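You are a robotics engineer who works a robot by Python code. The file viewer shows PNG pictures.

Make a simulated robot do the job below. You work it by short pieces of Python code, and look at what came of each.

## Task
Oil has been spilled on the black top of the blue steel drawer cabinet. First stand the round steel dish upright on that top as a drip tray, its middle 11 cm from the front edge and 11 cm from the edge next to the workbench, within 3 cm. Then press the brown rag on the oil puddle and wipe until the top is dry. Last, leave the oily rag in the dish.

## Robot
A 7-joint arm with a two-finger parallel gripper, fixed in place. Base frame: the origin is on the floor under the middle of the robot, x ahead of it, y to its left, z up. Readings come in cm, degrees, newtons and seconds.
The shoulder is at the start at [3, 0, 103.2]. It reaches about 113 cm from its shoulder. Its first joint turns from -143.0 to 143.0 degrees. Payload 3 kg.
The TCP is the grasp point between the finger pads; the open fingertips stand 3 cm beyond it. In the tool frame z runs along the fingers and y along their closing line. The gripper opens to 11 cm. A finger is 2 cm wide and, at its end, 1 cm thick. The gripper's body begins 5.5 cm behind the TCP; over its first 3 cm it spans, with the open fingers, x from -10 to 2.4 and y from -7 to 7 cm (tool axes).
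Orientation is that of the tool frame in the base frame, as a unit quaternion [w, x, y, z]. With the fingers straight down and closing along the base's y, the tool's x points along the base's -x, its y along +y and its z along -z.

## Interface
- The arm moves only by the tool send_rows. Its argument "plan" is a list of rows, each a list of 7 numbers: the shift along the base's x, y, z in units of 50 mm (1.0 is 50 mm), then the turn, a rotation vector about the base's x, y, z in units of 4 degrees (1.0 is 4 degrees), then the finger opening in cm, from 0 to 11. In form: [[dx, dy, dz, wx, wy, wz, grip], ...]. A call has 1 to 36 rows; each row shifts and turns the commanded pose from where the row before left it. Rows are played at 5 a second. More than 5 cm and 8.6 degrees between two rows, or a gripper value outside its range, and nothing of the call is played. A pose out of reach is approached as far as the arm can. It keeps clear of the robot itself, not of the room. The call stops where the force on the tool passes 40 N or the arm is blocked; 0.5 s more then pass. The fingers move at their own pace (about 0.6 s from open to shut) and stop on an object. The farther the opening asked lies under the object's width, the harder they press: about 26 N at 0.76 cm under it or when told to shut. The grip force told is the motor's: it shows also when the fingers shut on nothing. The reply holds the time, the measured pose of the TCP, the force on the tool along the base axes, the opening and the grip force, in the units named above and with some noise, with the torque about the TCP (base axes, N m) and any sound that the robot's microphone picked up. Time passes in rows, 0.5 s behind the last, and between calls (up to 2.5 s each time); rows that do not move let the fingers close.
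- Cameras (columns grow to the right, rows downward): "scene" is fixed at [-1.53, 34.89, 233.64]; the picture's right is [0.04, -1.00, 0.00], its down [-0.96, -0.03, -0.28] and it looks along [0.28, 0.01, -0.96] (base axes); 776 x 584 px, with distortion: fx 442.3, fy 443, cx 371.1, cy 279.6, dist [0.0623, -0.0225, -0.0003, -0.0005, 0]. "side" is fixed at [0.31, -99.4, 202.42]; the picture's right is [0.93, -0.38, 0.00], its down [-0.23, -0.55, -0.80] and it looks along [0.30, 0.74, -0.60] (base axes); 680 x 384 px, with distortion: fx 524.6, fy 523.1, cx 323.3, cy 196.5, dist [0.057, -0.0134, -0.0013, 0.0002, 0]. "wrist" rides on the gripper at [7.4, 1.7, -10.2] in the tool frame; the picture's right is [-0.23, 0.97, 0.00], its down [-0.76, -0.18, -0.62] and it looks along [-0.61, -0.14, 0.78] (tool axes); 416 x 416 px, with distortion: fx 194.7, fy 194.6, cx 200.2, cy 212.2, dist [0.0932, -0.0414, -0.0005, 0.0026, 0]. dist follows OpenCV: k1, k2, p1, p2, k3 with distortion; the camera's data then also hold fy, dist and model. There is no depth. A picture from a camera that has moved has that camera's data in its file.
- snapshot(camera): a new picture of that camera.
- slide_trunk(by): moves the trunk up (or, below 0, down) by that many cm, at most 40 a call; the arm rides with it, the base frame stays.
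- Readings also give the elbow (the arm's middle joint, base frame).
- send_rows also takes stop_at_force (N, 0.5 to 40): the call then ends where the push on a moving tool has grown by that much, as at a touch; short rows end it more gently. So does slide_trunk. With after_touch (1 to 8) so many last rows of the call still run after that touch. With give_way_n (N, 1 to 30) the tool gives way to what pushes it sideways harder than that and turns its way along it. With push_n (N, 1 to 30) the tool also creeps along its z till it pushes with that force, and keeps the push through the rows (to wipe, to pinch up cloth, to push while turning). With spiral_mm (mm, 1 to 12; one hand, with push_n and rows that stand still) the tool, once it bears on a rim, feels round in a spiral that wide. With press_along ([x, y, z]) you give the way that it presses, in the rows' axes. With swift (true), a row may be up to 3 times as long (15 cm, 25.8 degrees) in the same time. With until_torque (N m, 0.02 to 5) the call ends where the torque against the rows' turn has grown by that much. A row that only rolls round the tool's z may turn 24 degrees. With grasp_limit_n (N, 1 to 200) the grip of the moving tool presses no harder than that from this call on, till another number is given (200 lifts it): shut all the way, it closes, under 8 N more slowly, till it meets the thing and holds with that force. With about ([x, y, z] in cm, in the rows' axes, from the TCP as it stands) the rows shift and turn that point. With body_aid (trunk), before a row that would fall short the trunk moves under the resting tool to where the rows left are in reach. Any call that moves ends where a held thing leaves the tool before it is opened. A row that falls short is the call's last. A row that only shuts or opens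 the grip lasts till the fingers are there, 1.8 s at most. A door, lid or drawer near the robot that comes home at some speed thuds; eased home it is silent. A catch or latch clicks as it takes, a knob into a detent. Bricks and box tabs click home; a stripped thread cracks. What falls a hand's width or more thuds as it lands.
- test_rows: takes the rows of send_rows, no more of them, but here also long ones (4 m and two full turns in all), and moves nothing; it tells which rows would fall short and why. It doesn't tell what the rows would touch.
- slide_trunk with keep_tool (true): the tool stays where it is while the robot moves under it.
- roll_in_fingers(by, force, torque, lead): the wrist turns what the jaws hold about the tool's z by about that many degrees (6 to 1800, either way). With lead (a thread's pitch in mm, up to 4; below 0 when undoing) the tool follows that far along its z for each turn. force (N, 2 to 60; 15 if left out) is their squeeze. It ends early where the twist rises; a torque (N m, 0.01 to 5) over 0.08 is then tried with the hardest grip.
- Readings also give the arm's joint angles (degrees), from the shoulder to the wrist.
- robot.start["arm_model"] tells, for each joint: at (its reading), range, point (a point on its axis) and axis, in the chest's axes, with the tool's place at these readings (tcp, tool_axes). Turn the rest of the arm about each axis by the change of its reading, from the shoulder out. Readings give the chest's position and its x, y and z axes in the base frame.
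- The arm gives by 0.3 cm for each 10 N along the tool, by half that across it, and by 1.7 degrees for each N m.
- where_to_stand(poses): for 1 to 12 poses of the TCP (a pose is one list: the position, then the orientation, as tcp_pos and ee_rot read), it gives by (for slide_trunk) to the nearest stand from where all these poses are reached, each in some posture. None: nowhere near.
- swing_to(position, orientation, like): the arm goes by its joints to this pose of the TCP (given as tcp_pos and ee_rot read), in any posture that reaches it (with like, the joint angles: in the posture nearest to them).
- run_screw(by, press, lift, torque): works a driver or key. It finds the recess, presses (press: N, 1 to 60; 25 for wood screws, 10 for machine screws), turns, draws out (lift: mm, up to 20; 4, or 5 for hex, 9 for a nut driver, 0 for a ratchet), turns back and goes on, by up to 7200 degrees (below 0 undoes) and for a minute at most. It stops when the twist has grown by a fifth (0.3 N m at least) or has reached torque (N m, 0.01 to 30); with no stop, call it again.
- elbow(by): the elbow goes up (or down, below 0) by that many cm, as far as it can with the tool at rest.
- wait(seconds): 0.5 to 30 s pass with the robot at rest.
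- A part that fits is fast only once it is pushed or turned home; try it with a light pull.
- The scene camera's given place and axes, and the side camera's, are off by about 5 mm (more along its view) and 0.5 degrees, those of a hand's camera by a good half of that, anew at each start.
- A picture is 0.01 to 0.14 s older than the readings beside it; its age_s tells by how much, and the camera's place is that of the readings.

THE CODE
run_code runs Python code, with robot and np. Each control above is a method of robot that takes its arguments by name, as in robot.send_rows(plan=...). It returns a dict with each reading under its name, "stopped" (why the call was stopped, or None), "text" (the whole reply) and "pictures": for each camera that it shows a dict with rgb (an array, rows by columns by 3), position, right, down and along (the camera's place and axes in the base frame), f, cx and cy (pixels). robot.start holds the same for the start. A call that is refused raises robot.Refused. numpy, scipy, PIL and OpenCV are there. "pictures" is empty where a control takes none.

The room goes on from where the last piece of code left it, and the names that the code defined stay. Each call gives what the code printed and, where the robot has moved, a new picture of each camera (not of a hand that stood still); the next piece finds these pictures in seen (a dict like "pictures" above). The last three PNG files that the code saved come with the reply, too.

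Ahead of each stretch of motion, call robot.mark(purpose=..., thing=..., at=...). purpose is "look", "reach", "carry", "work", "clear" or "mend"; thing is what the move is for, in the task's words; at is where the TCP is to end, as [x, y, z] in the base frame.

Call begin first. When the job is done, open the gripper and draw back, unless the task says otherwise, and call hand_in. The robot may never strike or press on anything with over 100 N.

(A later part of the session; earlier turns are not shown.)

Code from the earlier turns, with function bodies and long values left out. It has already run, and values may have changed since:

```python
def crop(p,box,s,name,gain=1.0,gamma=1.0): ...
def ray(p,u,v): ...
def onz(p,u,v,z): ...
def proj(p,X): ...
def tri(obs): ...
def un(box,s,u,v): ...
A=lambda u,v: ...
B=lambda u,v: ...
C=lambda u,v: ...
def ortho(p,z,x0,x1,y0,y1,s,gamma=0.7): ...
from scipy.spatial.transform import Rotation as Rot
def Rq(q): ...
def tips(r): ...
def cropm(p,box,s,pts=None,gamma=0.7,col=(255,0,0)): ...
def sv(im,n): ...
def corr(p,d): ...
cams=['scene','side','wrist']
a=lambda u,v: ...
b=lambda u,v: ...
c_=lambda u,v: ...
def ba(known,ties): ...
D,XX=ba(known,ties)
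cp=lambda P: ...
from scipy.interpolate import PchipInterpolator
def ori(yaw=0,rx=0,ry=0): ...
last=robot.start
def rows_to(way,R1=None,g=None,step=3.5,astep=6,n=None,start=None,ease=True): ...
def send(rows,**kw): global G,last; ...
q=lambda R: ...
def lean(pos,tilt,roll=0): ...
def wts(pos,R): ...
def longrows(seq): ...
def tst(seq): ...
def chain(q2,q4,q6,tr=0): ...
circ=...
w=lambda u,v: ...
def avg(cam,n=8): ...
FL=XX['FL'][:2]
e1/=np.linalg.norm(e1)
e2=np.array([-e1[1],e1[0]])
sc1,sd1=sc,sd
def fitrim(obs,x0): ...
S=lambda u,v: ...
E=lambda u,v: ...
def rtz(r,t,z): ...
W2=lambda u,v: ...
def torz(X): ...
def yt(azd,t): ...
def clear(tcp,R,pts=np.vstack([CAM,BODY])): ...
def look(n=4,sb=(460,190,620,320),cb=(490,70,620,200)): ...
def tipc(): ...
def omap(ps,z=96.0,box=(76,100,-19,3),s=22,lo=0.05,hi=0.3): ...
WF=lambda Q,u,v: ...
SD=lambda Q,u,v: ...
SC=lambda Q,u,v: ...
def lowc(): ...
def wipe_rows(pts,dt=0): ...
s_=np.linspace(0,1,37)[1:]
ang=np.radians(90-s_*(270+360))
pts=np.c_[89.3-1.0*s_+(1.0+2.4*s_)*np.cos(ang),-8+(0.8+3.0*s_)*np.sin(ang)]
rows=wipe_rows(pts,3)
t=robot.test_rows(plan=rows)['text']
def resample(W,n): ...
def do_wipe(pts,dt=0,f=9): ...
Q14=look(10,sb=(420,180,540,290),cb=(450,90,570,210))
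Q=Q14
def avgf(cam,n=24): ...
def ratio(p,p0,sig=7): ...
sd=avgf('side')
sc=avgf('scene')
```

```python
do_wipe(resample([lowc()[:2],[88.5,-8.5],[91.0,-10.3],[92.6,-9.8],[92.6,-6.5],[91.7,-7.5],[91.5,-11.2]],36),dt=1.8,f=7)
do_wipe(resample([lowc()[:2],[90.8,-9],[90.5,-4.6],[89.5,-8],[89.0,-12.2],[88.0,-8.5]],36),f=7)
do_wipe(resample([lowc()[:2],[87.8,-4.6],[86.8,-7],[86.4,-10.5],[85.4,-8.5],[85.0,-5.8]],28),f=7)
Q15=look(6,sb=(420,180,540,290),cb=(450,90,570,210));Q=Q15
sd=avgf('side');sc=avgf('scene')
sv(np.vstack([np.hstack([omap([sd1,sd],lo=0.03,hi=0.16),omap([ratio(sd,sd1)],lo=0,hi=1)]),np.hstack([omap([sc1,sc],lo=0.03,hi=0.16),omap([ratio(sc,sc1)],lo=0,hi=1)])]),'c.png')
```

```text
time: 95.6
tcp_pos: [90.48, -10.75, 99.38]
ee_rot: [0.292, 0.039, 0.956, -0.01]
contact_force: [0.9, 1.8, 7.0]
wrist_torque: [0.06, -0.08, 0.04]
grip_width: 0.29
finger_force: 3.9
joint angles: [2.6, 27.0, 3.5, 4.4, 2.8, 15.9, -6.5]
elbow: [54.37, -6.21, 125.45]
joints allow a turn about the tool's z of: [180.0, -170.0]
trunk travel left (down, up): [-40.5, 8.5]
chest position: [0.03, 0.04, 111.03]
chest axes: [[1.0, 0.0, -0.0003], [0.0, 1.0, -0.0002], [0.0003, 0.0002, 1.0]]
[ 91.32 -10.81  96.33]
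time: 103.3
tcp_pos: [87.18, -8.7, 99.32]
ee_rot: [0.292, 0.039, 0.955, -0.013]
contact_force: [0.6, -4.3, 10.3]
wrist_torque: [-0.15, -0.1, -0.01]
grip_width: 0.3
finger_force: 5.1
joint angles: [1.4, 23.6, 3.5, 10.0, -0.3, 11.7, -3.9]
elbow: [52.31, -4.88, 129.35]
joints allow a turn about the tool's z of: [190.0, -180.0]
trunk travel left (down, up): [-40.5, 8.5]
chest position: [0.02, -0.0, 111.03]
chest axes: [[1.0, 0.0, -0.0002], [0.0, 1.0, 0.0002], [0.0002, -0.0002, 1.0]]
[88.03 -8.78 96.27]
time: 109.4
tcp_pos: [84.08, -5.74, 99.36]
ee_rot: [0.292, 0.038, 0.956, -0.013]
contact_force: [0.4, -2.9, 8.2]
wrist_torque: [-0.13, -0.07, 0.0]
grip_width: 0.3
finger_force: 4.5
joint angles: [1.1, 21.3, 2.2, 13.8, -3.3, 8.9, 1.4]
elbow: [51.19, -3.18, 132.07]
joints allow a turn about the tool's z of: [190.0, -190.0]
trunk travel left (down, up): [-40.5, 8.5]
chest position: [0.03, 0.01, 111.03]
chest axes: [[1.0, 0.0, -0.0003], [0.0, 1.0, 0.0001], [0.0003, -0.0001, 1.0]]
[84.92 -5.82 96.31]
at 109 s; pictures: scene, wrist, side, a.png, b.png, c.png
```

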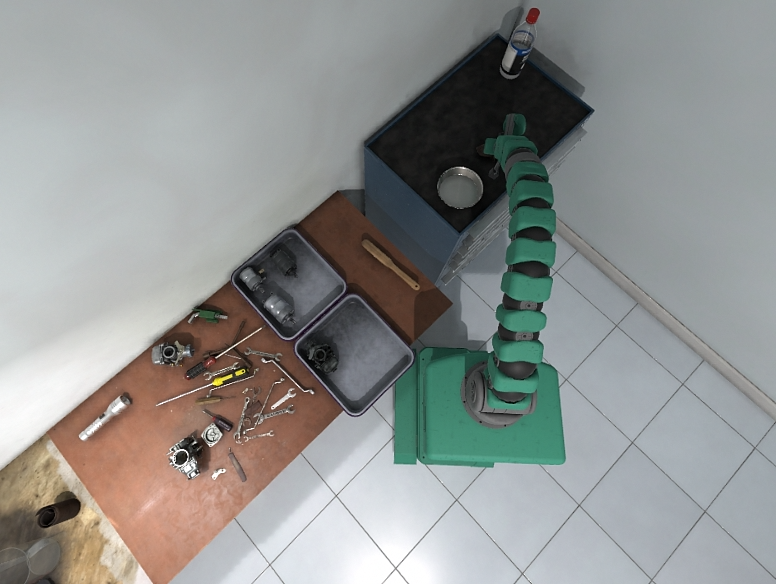

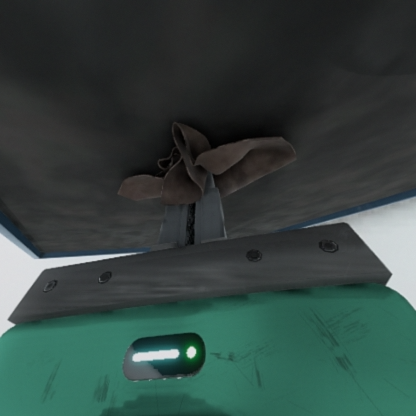

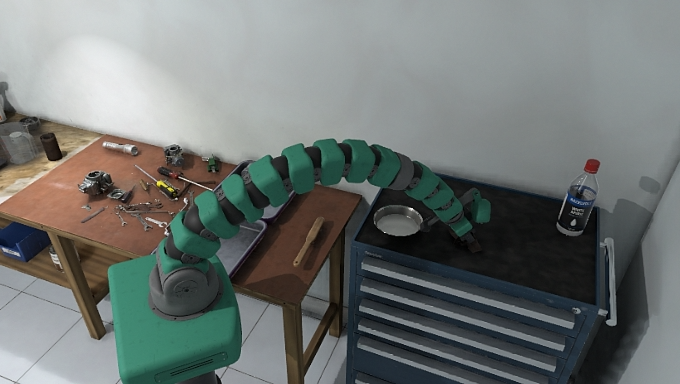

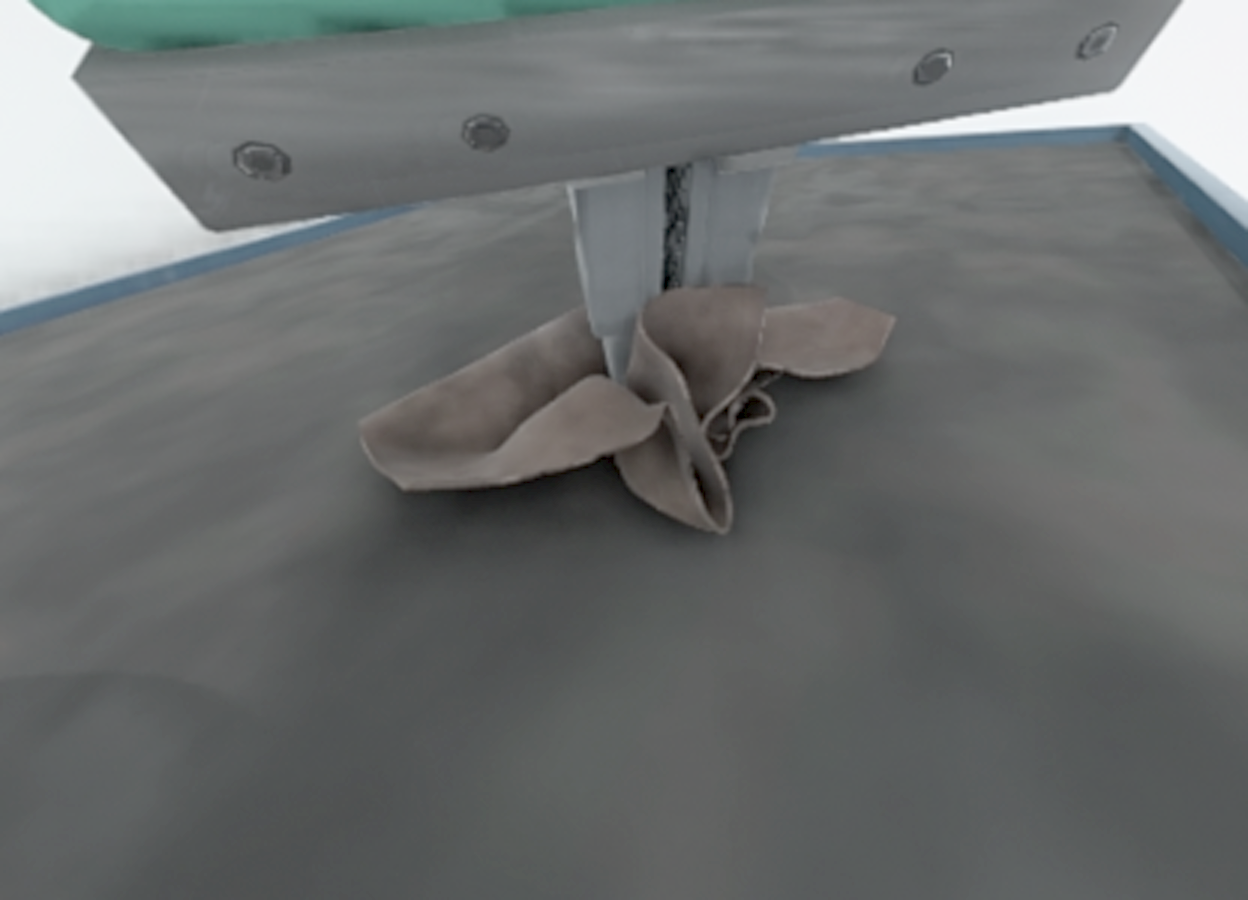

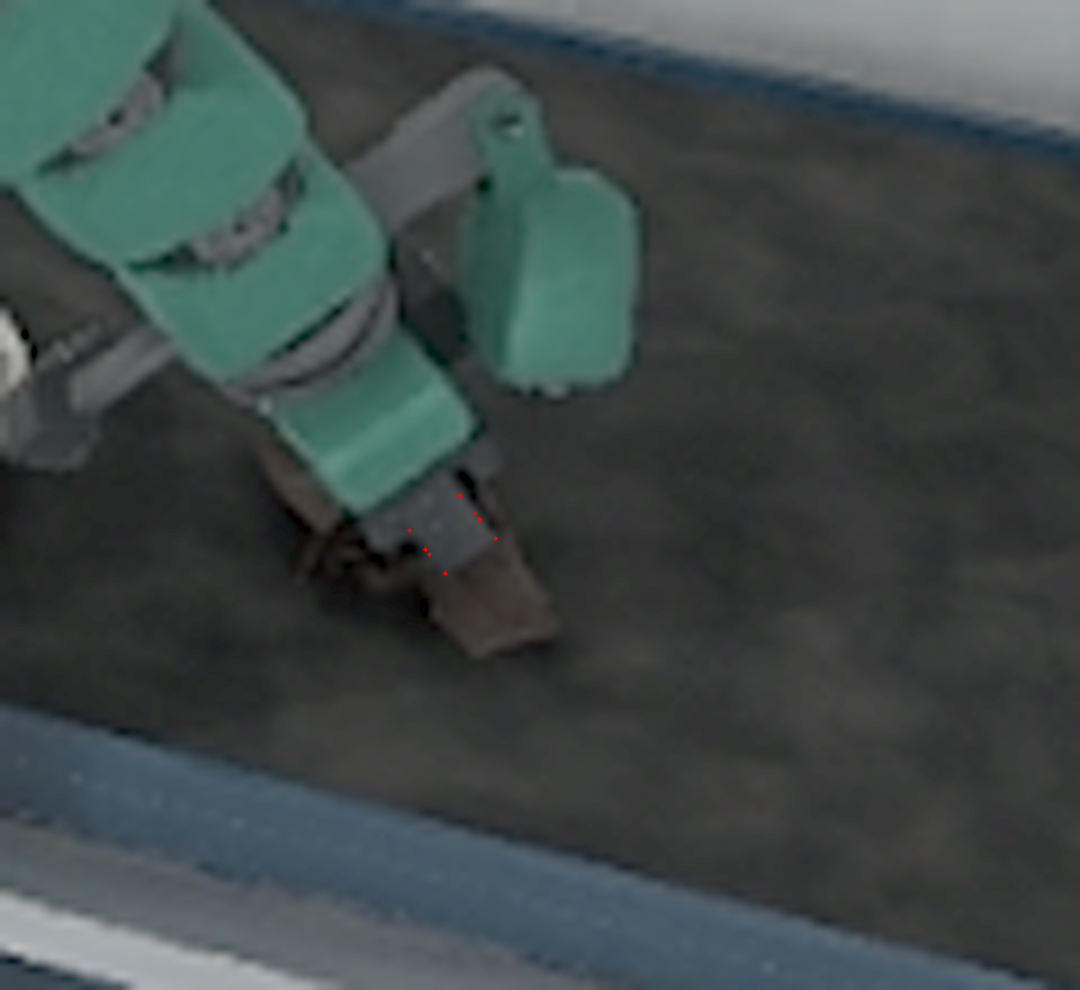

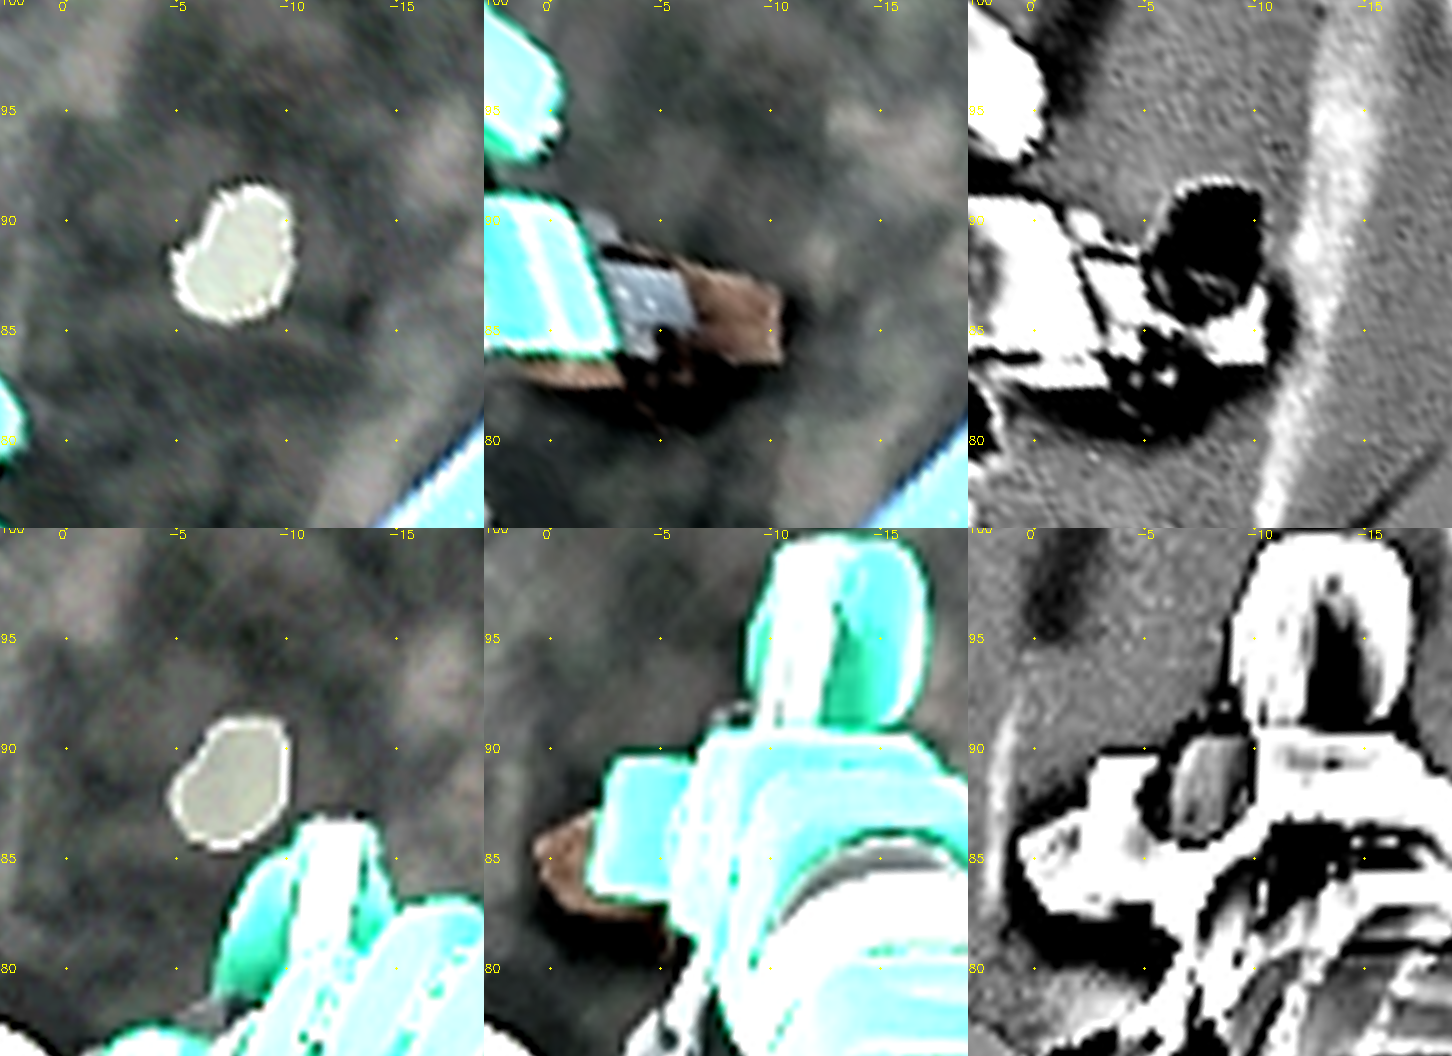

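```python
Rc=yt(-5,24);zc=Rc.apply([0,0,1])
e=np.array([80.5,0.5,104.8])-3*zc
p0=np.array(last['tcp_pos'])
rows=rows_to([p0+[-0.2,0.3,3.0],p0+[-1.8,2.6,6.8],e],Rc,0,n=10)
t=robot.test_rows(plan=[[float(v) for v in r] for r in rows])['text'];print(t)
if t.startswith('every'):
    robot.mark(purpose='carry',thing='oily rag',at=[68.8,6.6,101.0])
    send(rows)
    Q16=look(6,sb=(400,160,540,290),cb=(430,90,570,230))
    sd=avgf('side');sc=avgf('scene');wr=avgf('wrist',12)
    sv(np.hstack([omap([sd,sc],lo=0.03,hi=0.16),omap([wr],lo=0.05,hi=0.25)]),'c.png')
```

```text
every row is in reach
time: 111.8
tcp_pos: [79.48, 0.77, 107.32]
ee_rot: [0.206, 0.045, 0.977, -0.007]
contact_force: [-0.4, -0.5, 0.0]
wrist_torque: [0.0, 0.01, -0.01]
grip_width: 0.27
finger_force: 3.7
joint angles: [-1.1, 18.3, -0.2, 13.4, -3.0, 15.9, 8.5]
elbow: [48.28, 0.98, 139.3]
joints allow a turn about the tool's z of: [160.0, -180.0]
trunk travel left (down, up): [-40.5, 8.5]
chest position: [0.08, 0.02, 111.02]
chest axes: [[1.0, 0.0, -0.0008], [0.0, 1.0, 0.0], [0.0008, 0.0, 1.0]]
at 113 s; pictures: scene, wrist, side, a.png, b.png, c.png
```

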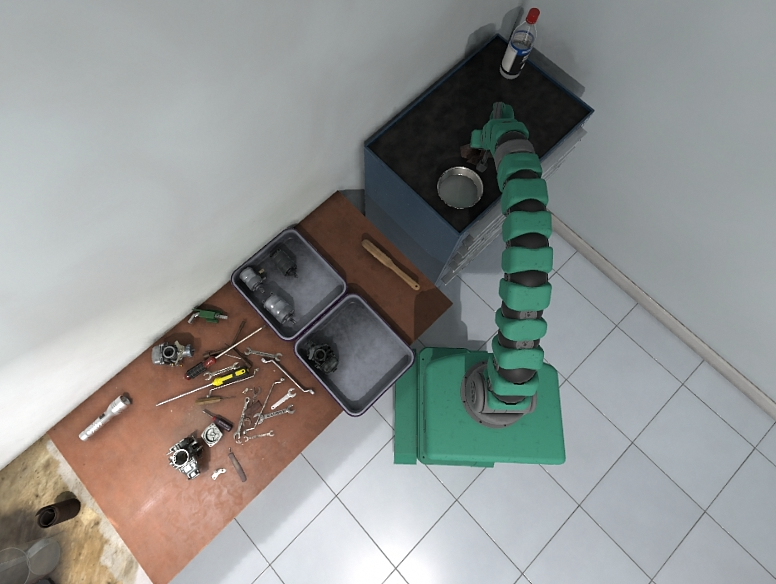

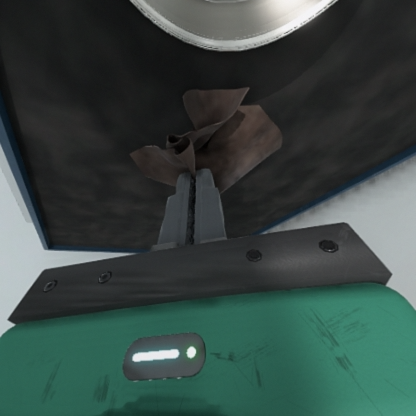

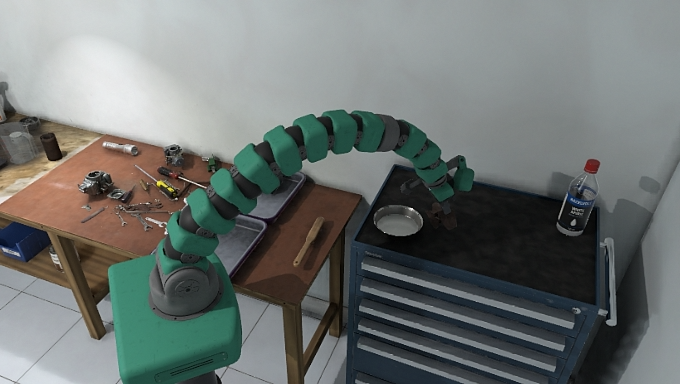

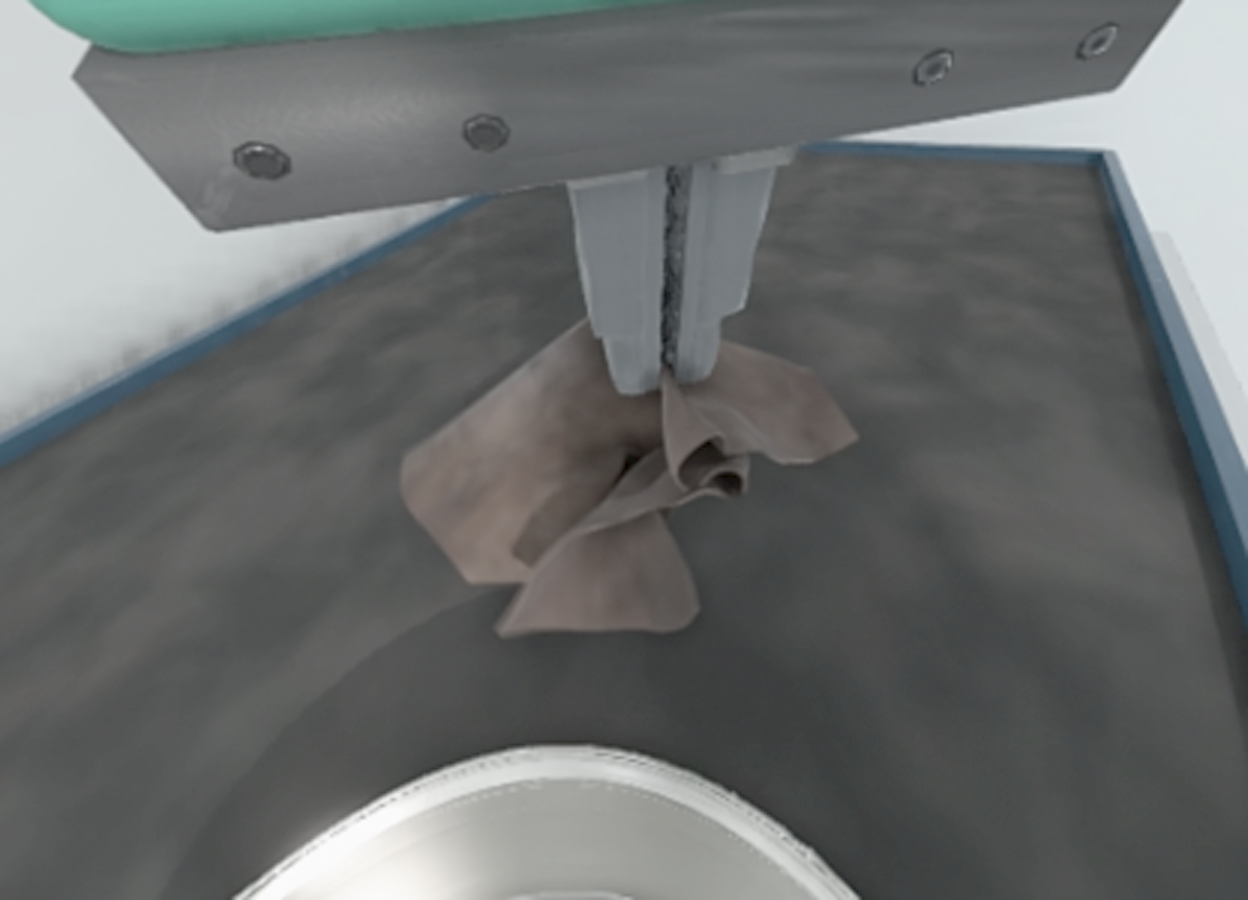

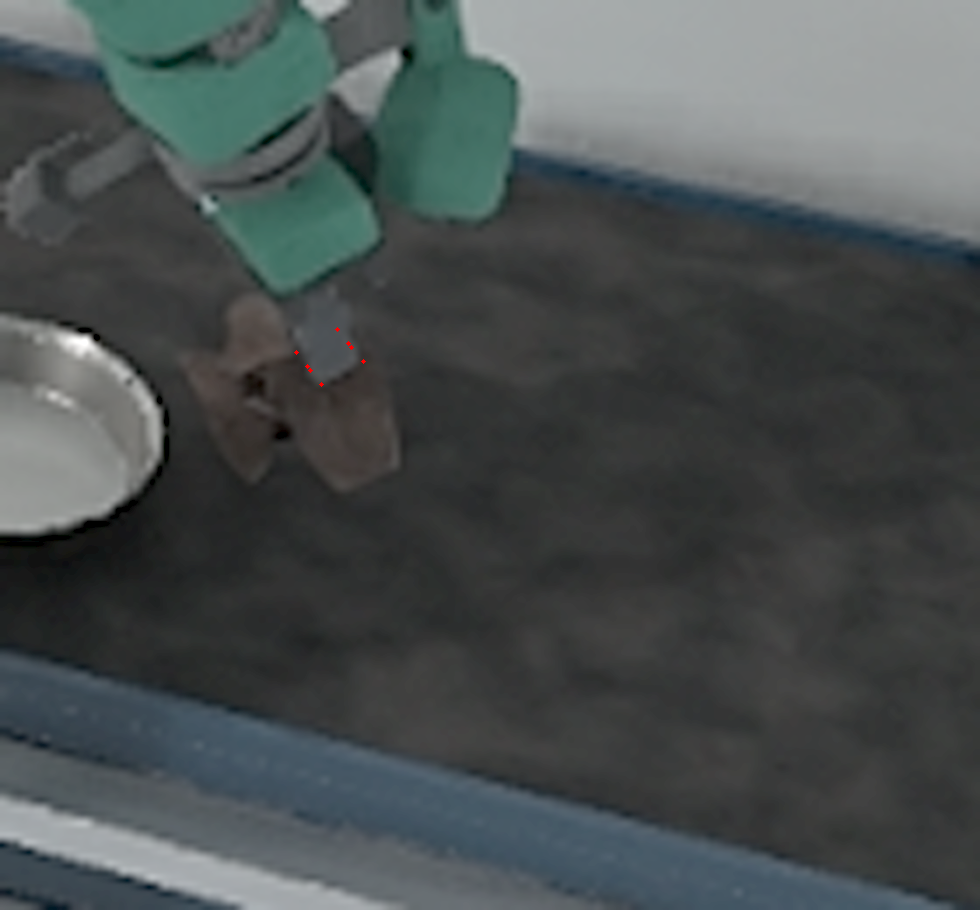

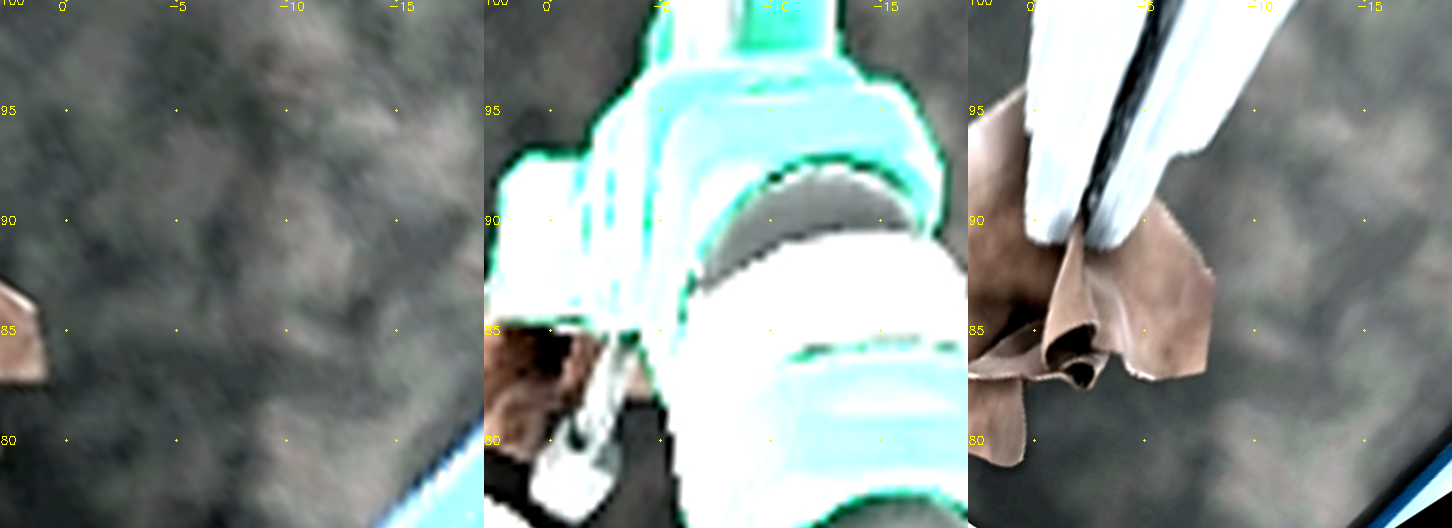

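```python
Q=Q16
SD=lambda Q,u,v:(Q['side'],*un((400,160),7,u,v))
PP=[]
for n,o in dict(a=[WF(Q,498,634),SD(Q,183,357)],b=[WF(Q,697,615),SD(Q,250,483)],c=[WF(Q,858,438),SD(Q,399,466)],d=[WF(Q,805,463),SD(Q,345,490)],e=[WF(Q,403,470),SD(Q,250,296)],f=[WF(Q,470,582),SD(Q,222,355)]).items():
    X,er=tri(o);PP.append(X);print(n,X,er,X-tipc())
print(tipc())
sv(cropm(Q['scene'],(430,110,530,220),10,np.array(PP),gamma=0.55),'a.png')
sv(cropm(wr|{'rgb':wr['rgb'].astype(np.uint8)},(0,0,416,300),3,np.array(PP),gamma=0.55)[::-1,::-1].copy(),'b.png')
```

```text
a [ 76.56   5.43 102.22] [0.15, 0.15] [-4.12  4.75 -2.36]
b [77.86  1.03 98.06] [0.07, 0.07] [-2.83  0.35 -6.51]
c [ 80.12  -4.55 101.59] [1.23, 1.23] [-0.56 -5.22 -2.99]
d [ 79.59  -3.08 100.23] [0.17, 0.17] [-1.1  -3.75 -4.34]
e [ 81.15   7.38 102.76] [0.17, 0.17] [ 0.46  6.71 -1.81]
f [ 79.11   6.22 100.84] [0.28, 0.28] [-1.58  5.54 -3.73]
[ 80.69   0.67 104.58]
at 113 s; pictures: a.png, b.png
```

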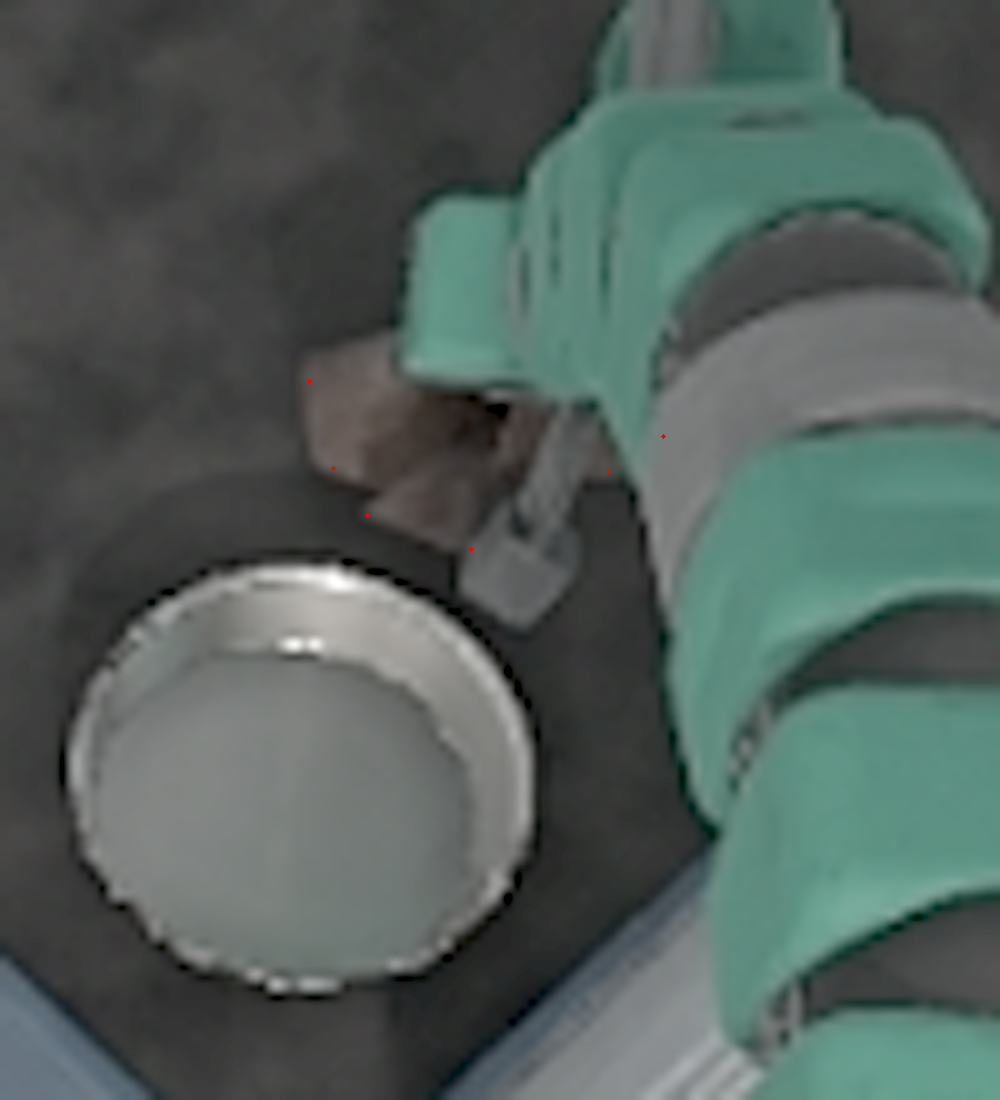

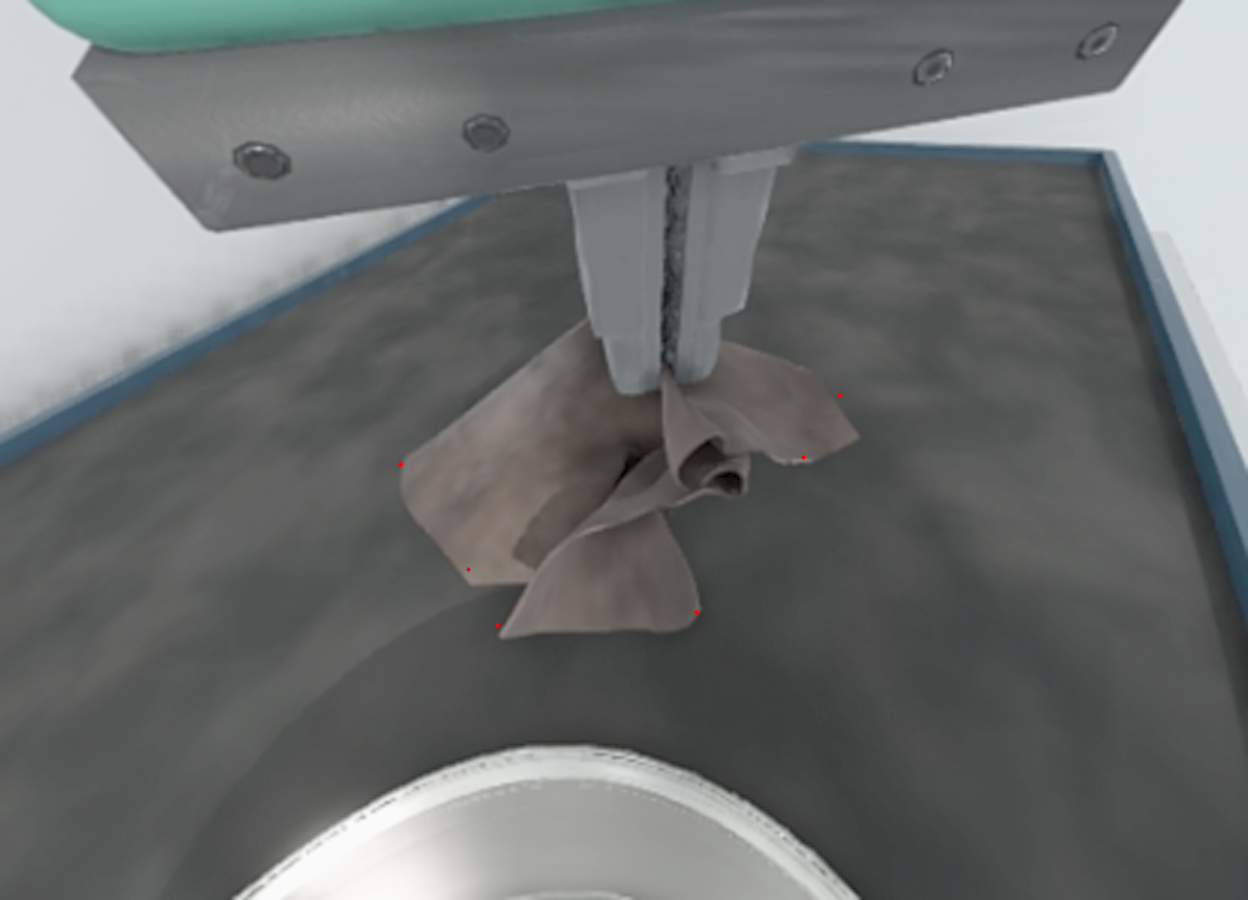

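```python
Rc=yt(-5,20);zc=Rc.apply([0,0,1])
W_=np.array([[79.3,1.5,107.4],[74.5,3.9,108.4],[70.0,5.9,107.0],[69.3,6.2,103.5],[69.2,6.2,100.6]])-3*zc
rows=rows_to(W_,Rc,0,n=16)
t=robot.test_rows(plan=[[float(v) for v in r] for r in rows])['text'];print(t)
if t.startswith('every'):
    robot.mark(purpose='carry',thing='oily rag',at=[float(v) for v in W_[-1]])
    send(rows)
    Q17=look(6,sb=(350,160,470,270),cb=(410,130,520,240))
```

```text
every row is in reach
time: 116.9
tcp_pos: [68.19, 6.29, 103.39]
ee_rot: [0.173, 0.04, 0.984, -0.008]
contact_force: [0.2, -0.5, 0.0]
wrist_torque: [0.0, 0.0, 0.03]
grip_width: 0.27
finger_force: 3.9
joint angles: [-4.3, 14.0, -3.0, 21.7, -0.6, 10.5, 14.2]
elbow: [42.64, 5.59, 141.85]
joints allow a turn about the tool's z of: [170.0, -200.0]
trunk travel left (down, up): [-40.5, 8.5]
chest position: [0.07, 0.02, 111.03]
chest axes: [[1.0, 0.0, -0.0007], [0.0, 1.0, 0.0], [0.0007, 0.0, 1.0]]
at 117 s; pictures: scene, wrist, side, a.png, b.png, c.png
```

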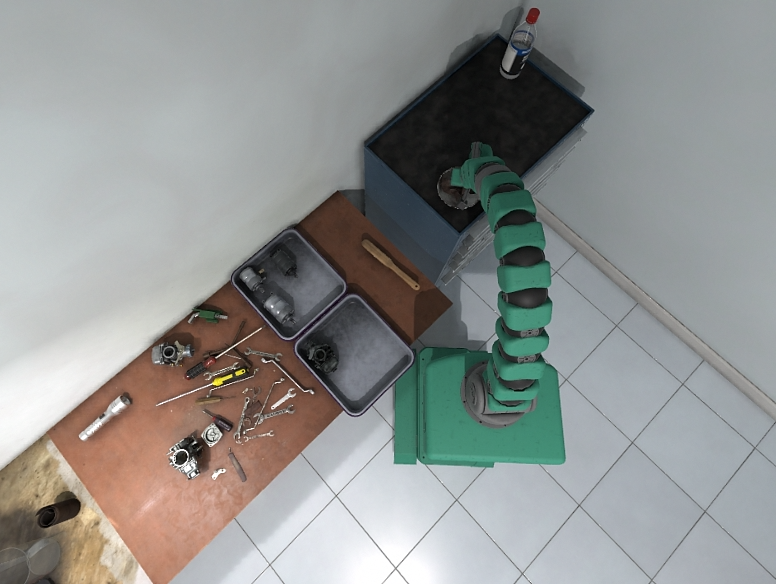

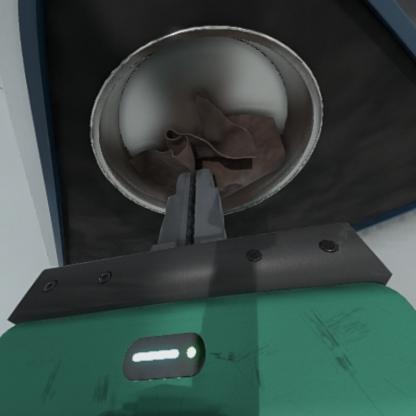

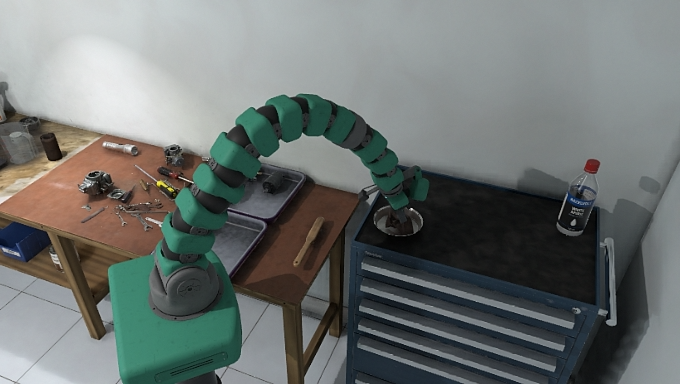

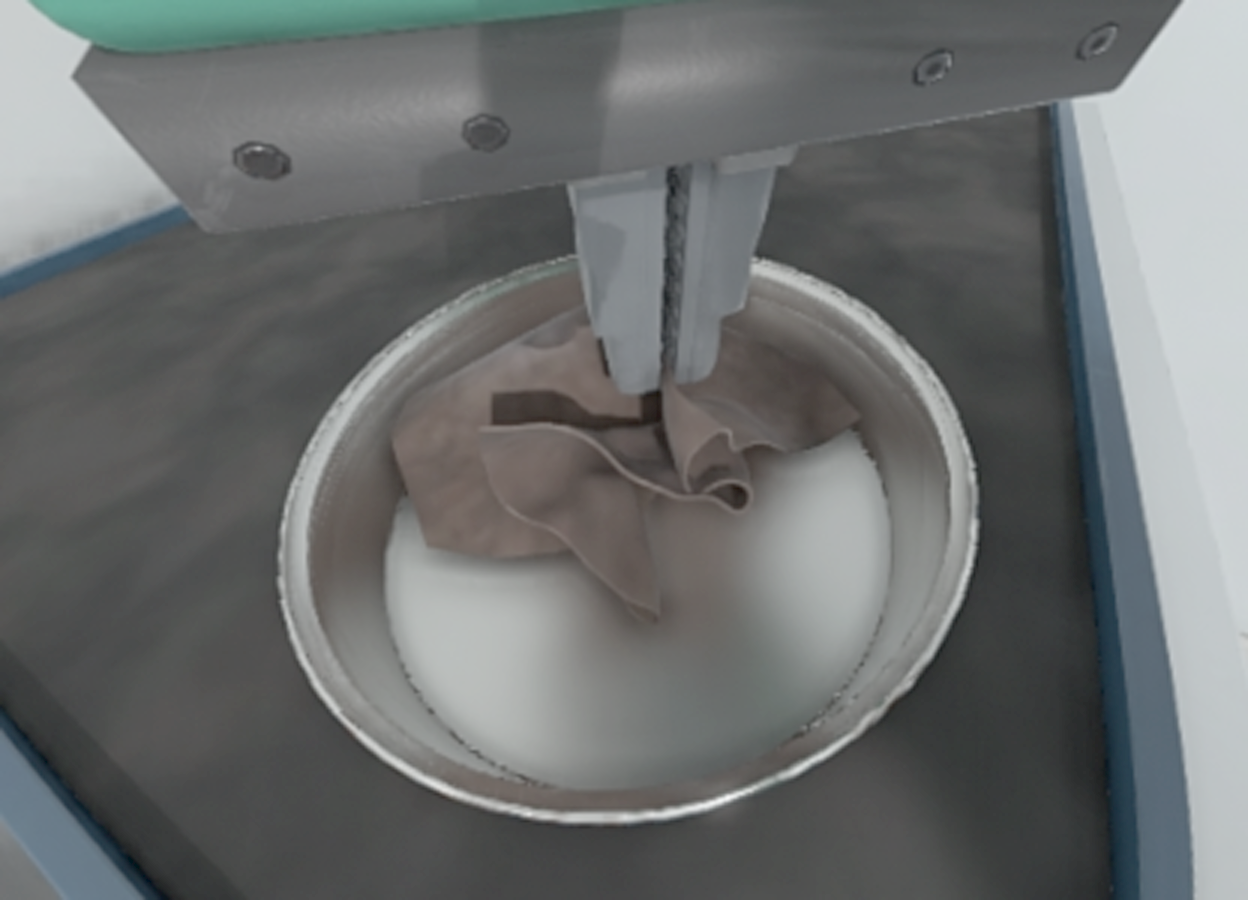

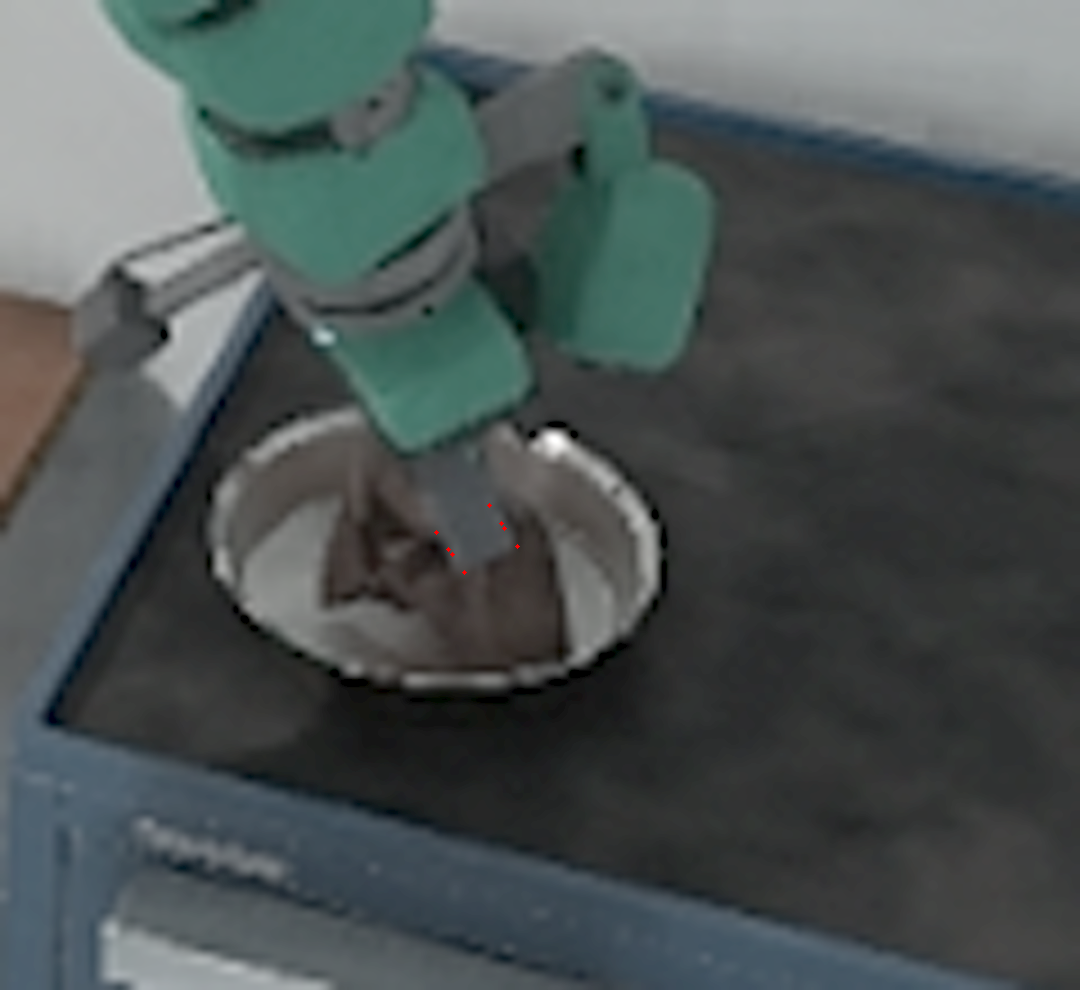

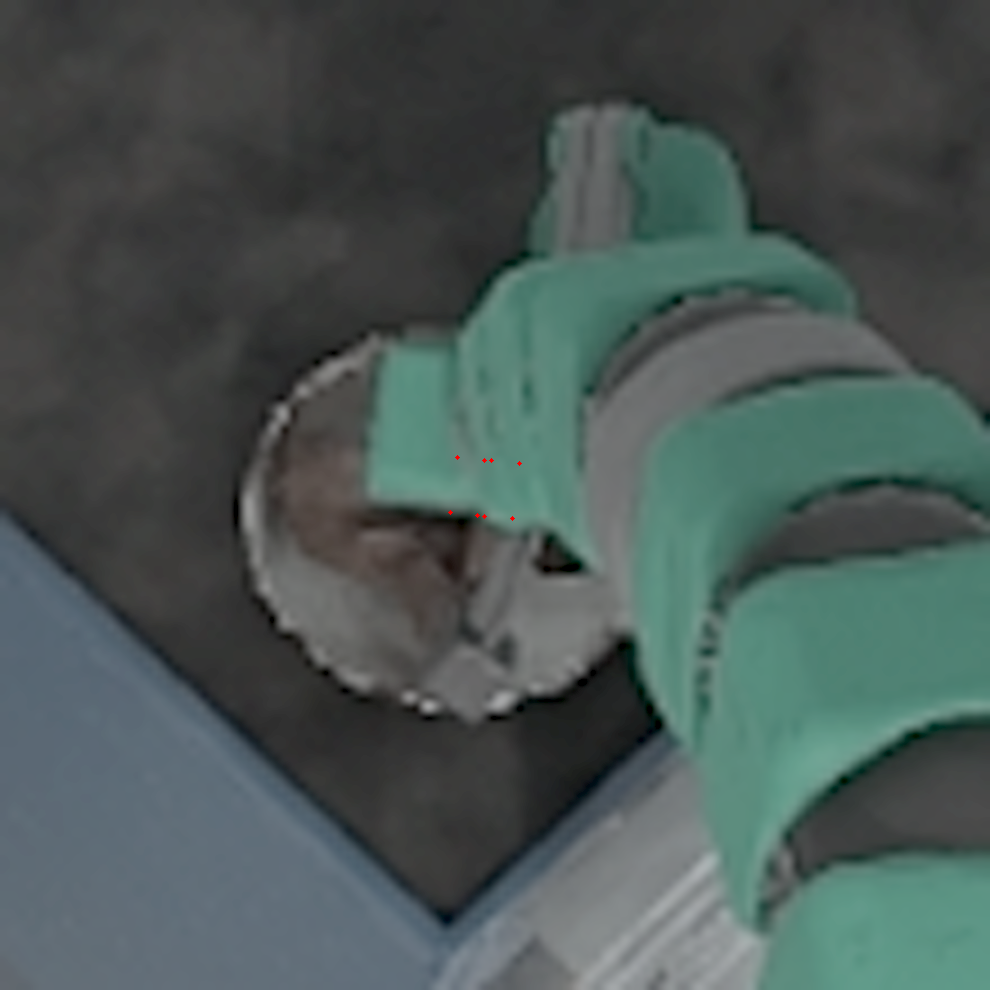

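```python
sd=avgf('side');sc=avgf('scene');wr=avgf('wrist',12)
sv(np.hstack([omap([sd,sc],lo=0.04,hi=0.18,box=(72,108,-30,6),s=15),omap([wr],lo=0.05,hi=0.22,box=(72,108,-30,6),s=15)]),'a.png')
sv(omap([sd,sc],lo=0.04,hi=0.18,s=30),'b.png')
```

```text
at 117 s; pictures: a.png, b.png
```

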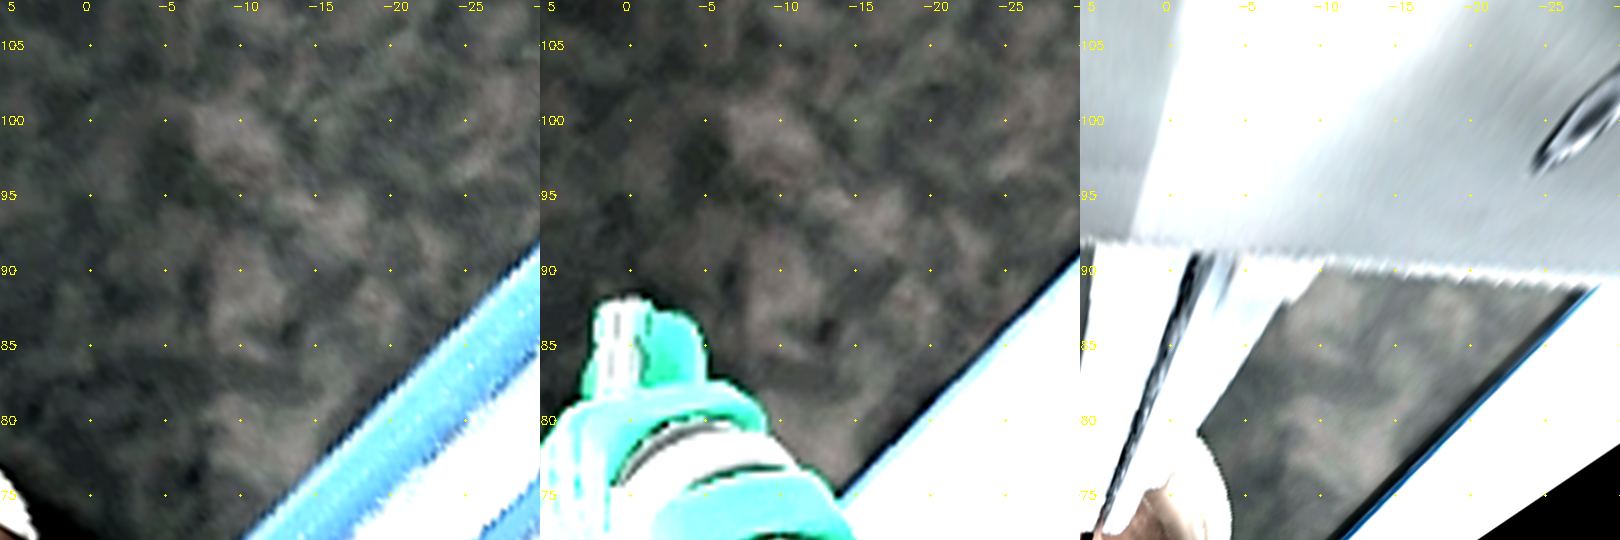

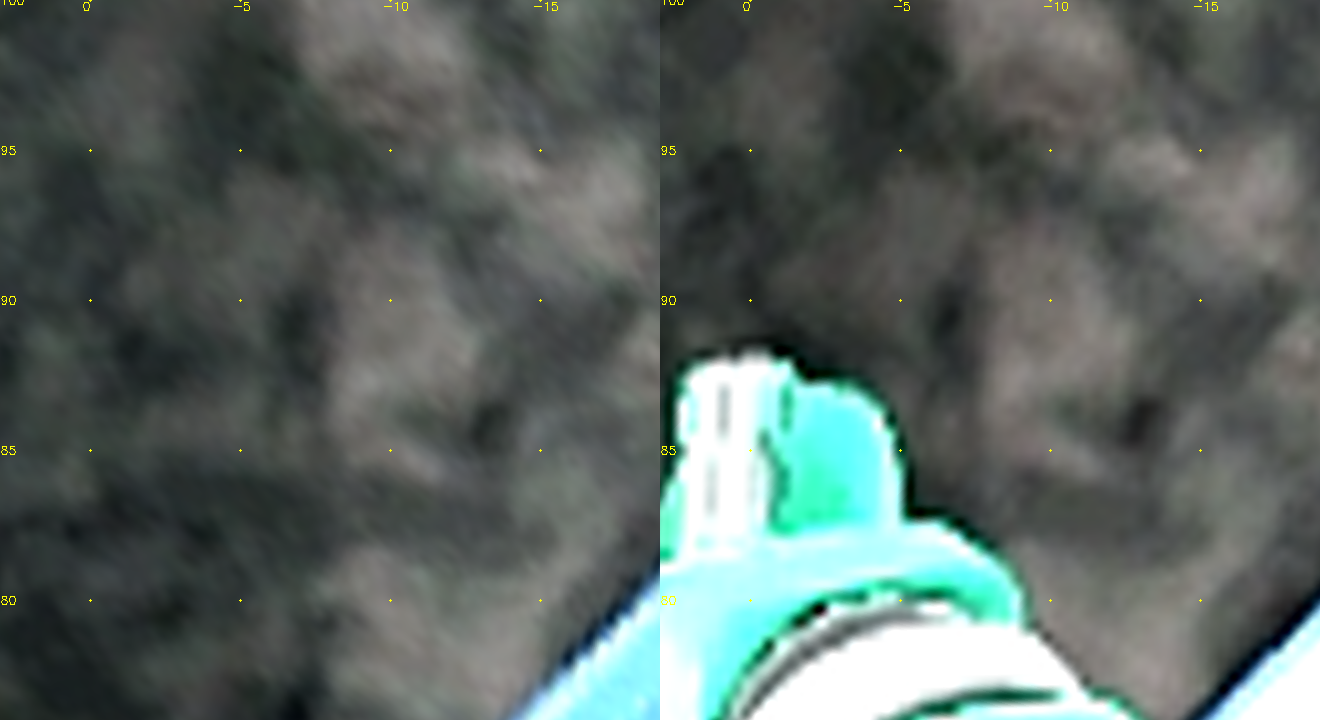

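```python
p0=np.array(last['tcp_pos'])
robot.mark(purpose='carry',thing='oily rag',at=[float(v) for v in p0+[0,0,-1.1]])
send([[0,0,-0.13,0,0,0,0],[0,0,-0.09,0,0,0,0]])
e=np.array([61.0,-3.0,120.0])
robot.mark(purpose='clear',thing='oily rag',at=[float(v) for v in e])
p0=np.array(last['tcp_pos'])
G=4.0
rows=[[0,0,0,0,0,0,4.0]]+rows_to([p0+[-0.8,0,5],p0+[-3,-2.5,11],e],yt(-3,10),4.0,n=11)
for i,r in enumerate(rows): r[6]=float(np.clip(4+(i-3)*1.4,4,11))
t=robot.test_rows(plan=[[float(v) for v in r] for r in rows])['text'];print(t)
if t.startswith('every'):
    send(rows)
    Q={k:avg(k,8) for k in cams}
    pts=circ([68.45,7.3],7.7,99.9)
    sv(cropm(Q['wrist'],(100,0,416,280),4,pts,gamma=0.6),'a.png')
    sv(cropm(Q['side'],(340,140,640,340),4,None,gamma=0.6),'b.png')
    sv(cropm(Q['scene'],(410,130,530,250),8,np.vstack([pts,[*FL,96.8]]),gamma=0.6),'c.png')
    print((np.array([68.45,7.3])-FL)@e1,(np.array([68.45,7.3])-FL)@e2)
```

```text
time: 117.6
tcp_pos: [68.15, 6.12, 102.22]
ee_rot: [0.173, 0.04, 0.984, -0.008]
contact_force: [0.2, 0.3, -0.2]
wrist_torque: [0.01, 0.0, 0.01]
grip_width: 0.27
finger_force: 4.2
joint angles: [-4.2, 14.3, -3.1, 21.9, -0.5, 10.1, 14.4]
elbow: [42.92, 5.83, 141.18]
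joints allow a turn about the tool's z of: [170.0, -200.0]
trunk travel left (down, up): [-40.5, 8.5]
chest position: [0.07, 0.02, 111.02]
chest axes: [[1.0, 0.0, -0.0008], [0.0, 1.0, 0.0], [0.0008, 0.0, 1.0]]
every row is in reach
time: 120.8
tcp_pos: [61.0, -2.91, 120.09]
ee_rot: [0.089, 0.029, 0.996, -0.002]
contact_force: [0.6, 0.6, 0.3]
wrist_torque: [0.0, -0.01, -0.01]
grip_width: 11.0
finger_force: 0.1
joint angles: [-0.1, 8.8, 2.5, 19.4, -4.9, 21.9, 2.4]
elbow: [34.58, -2.34, 153.1]
joints allow a turn about the tool's z of: [180.0, -180.0]
trunk travel left (down, up): [-40.5, 8.5]
chest position: [0.06, 0.02, 111.02]
chest axes: [[1.0, 0.0, -0.0006], [0.0, 1.0, 0.0], [0.0006, 0.0, 1.0]]
10.241259906322641 10.582352669285264
at 121 s; pictures: scene, wrist, side, a.png, b.png, c.png
```

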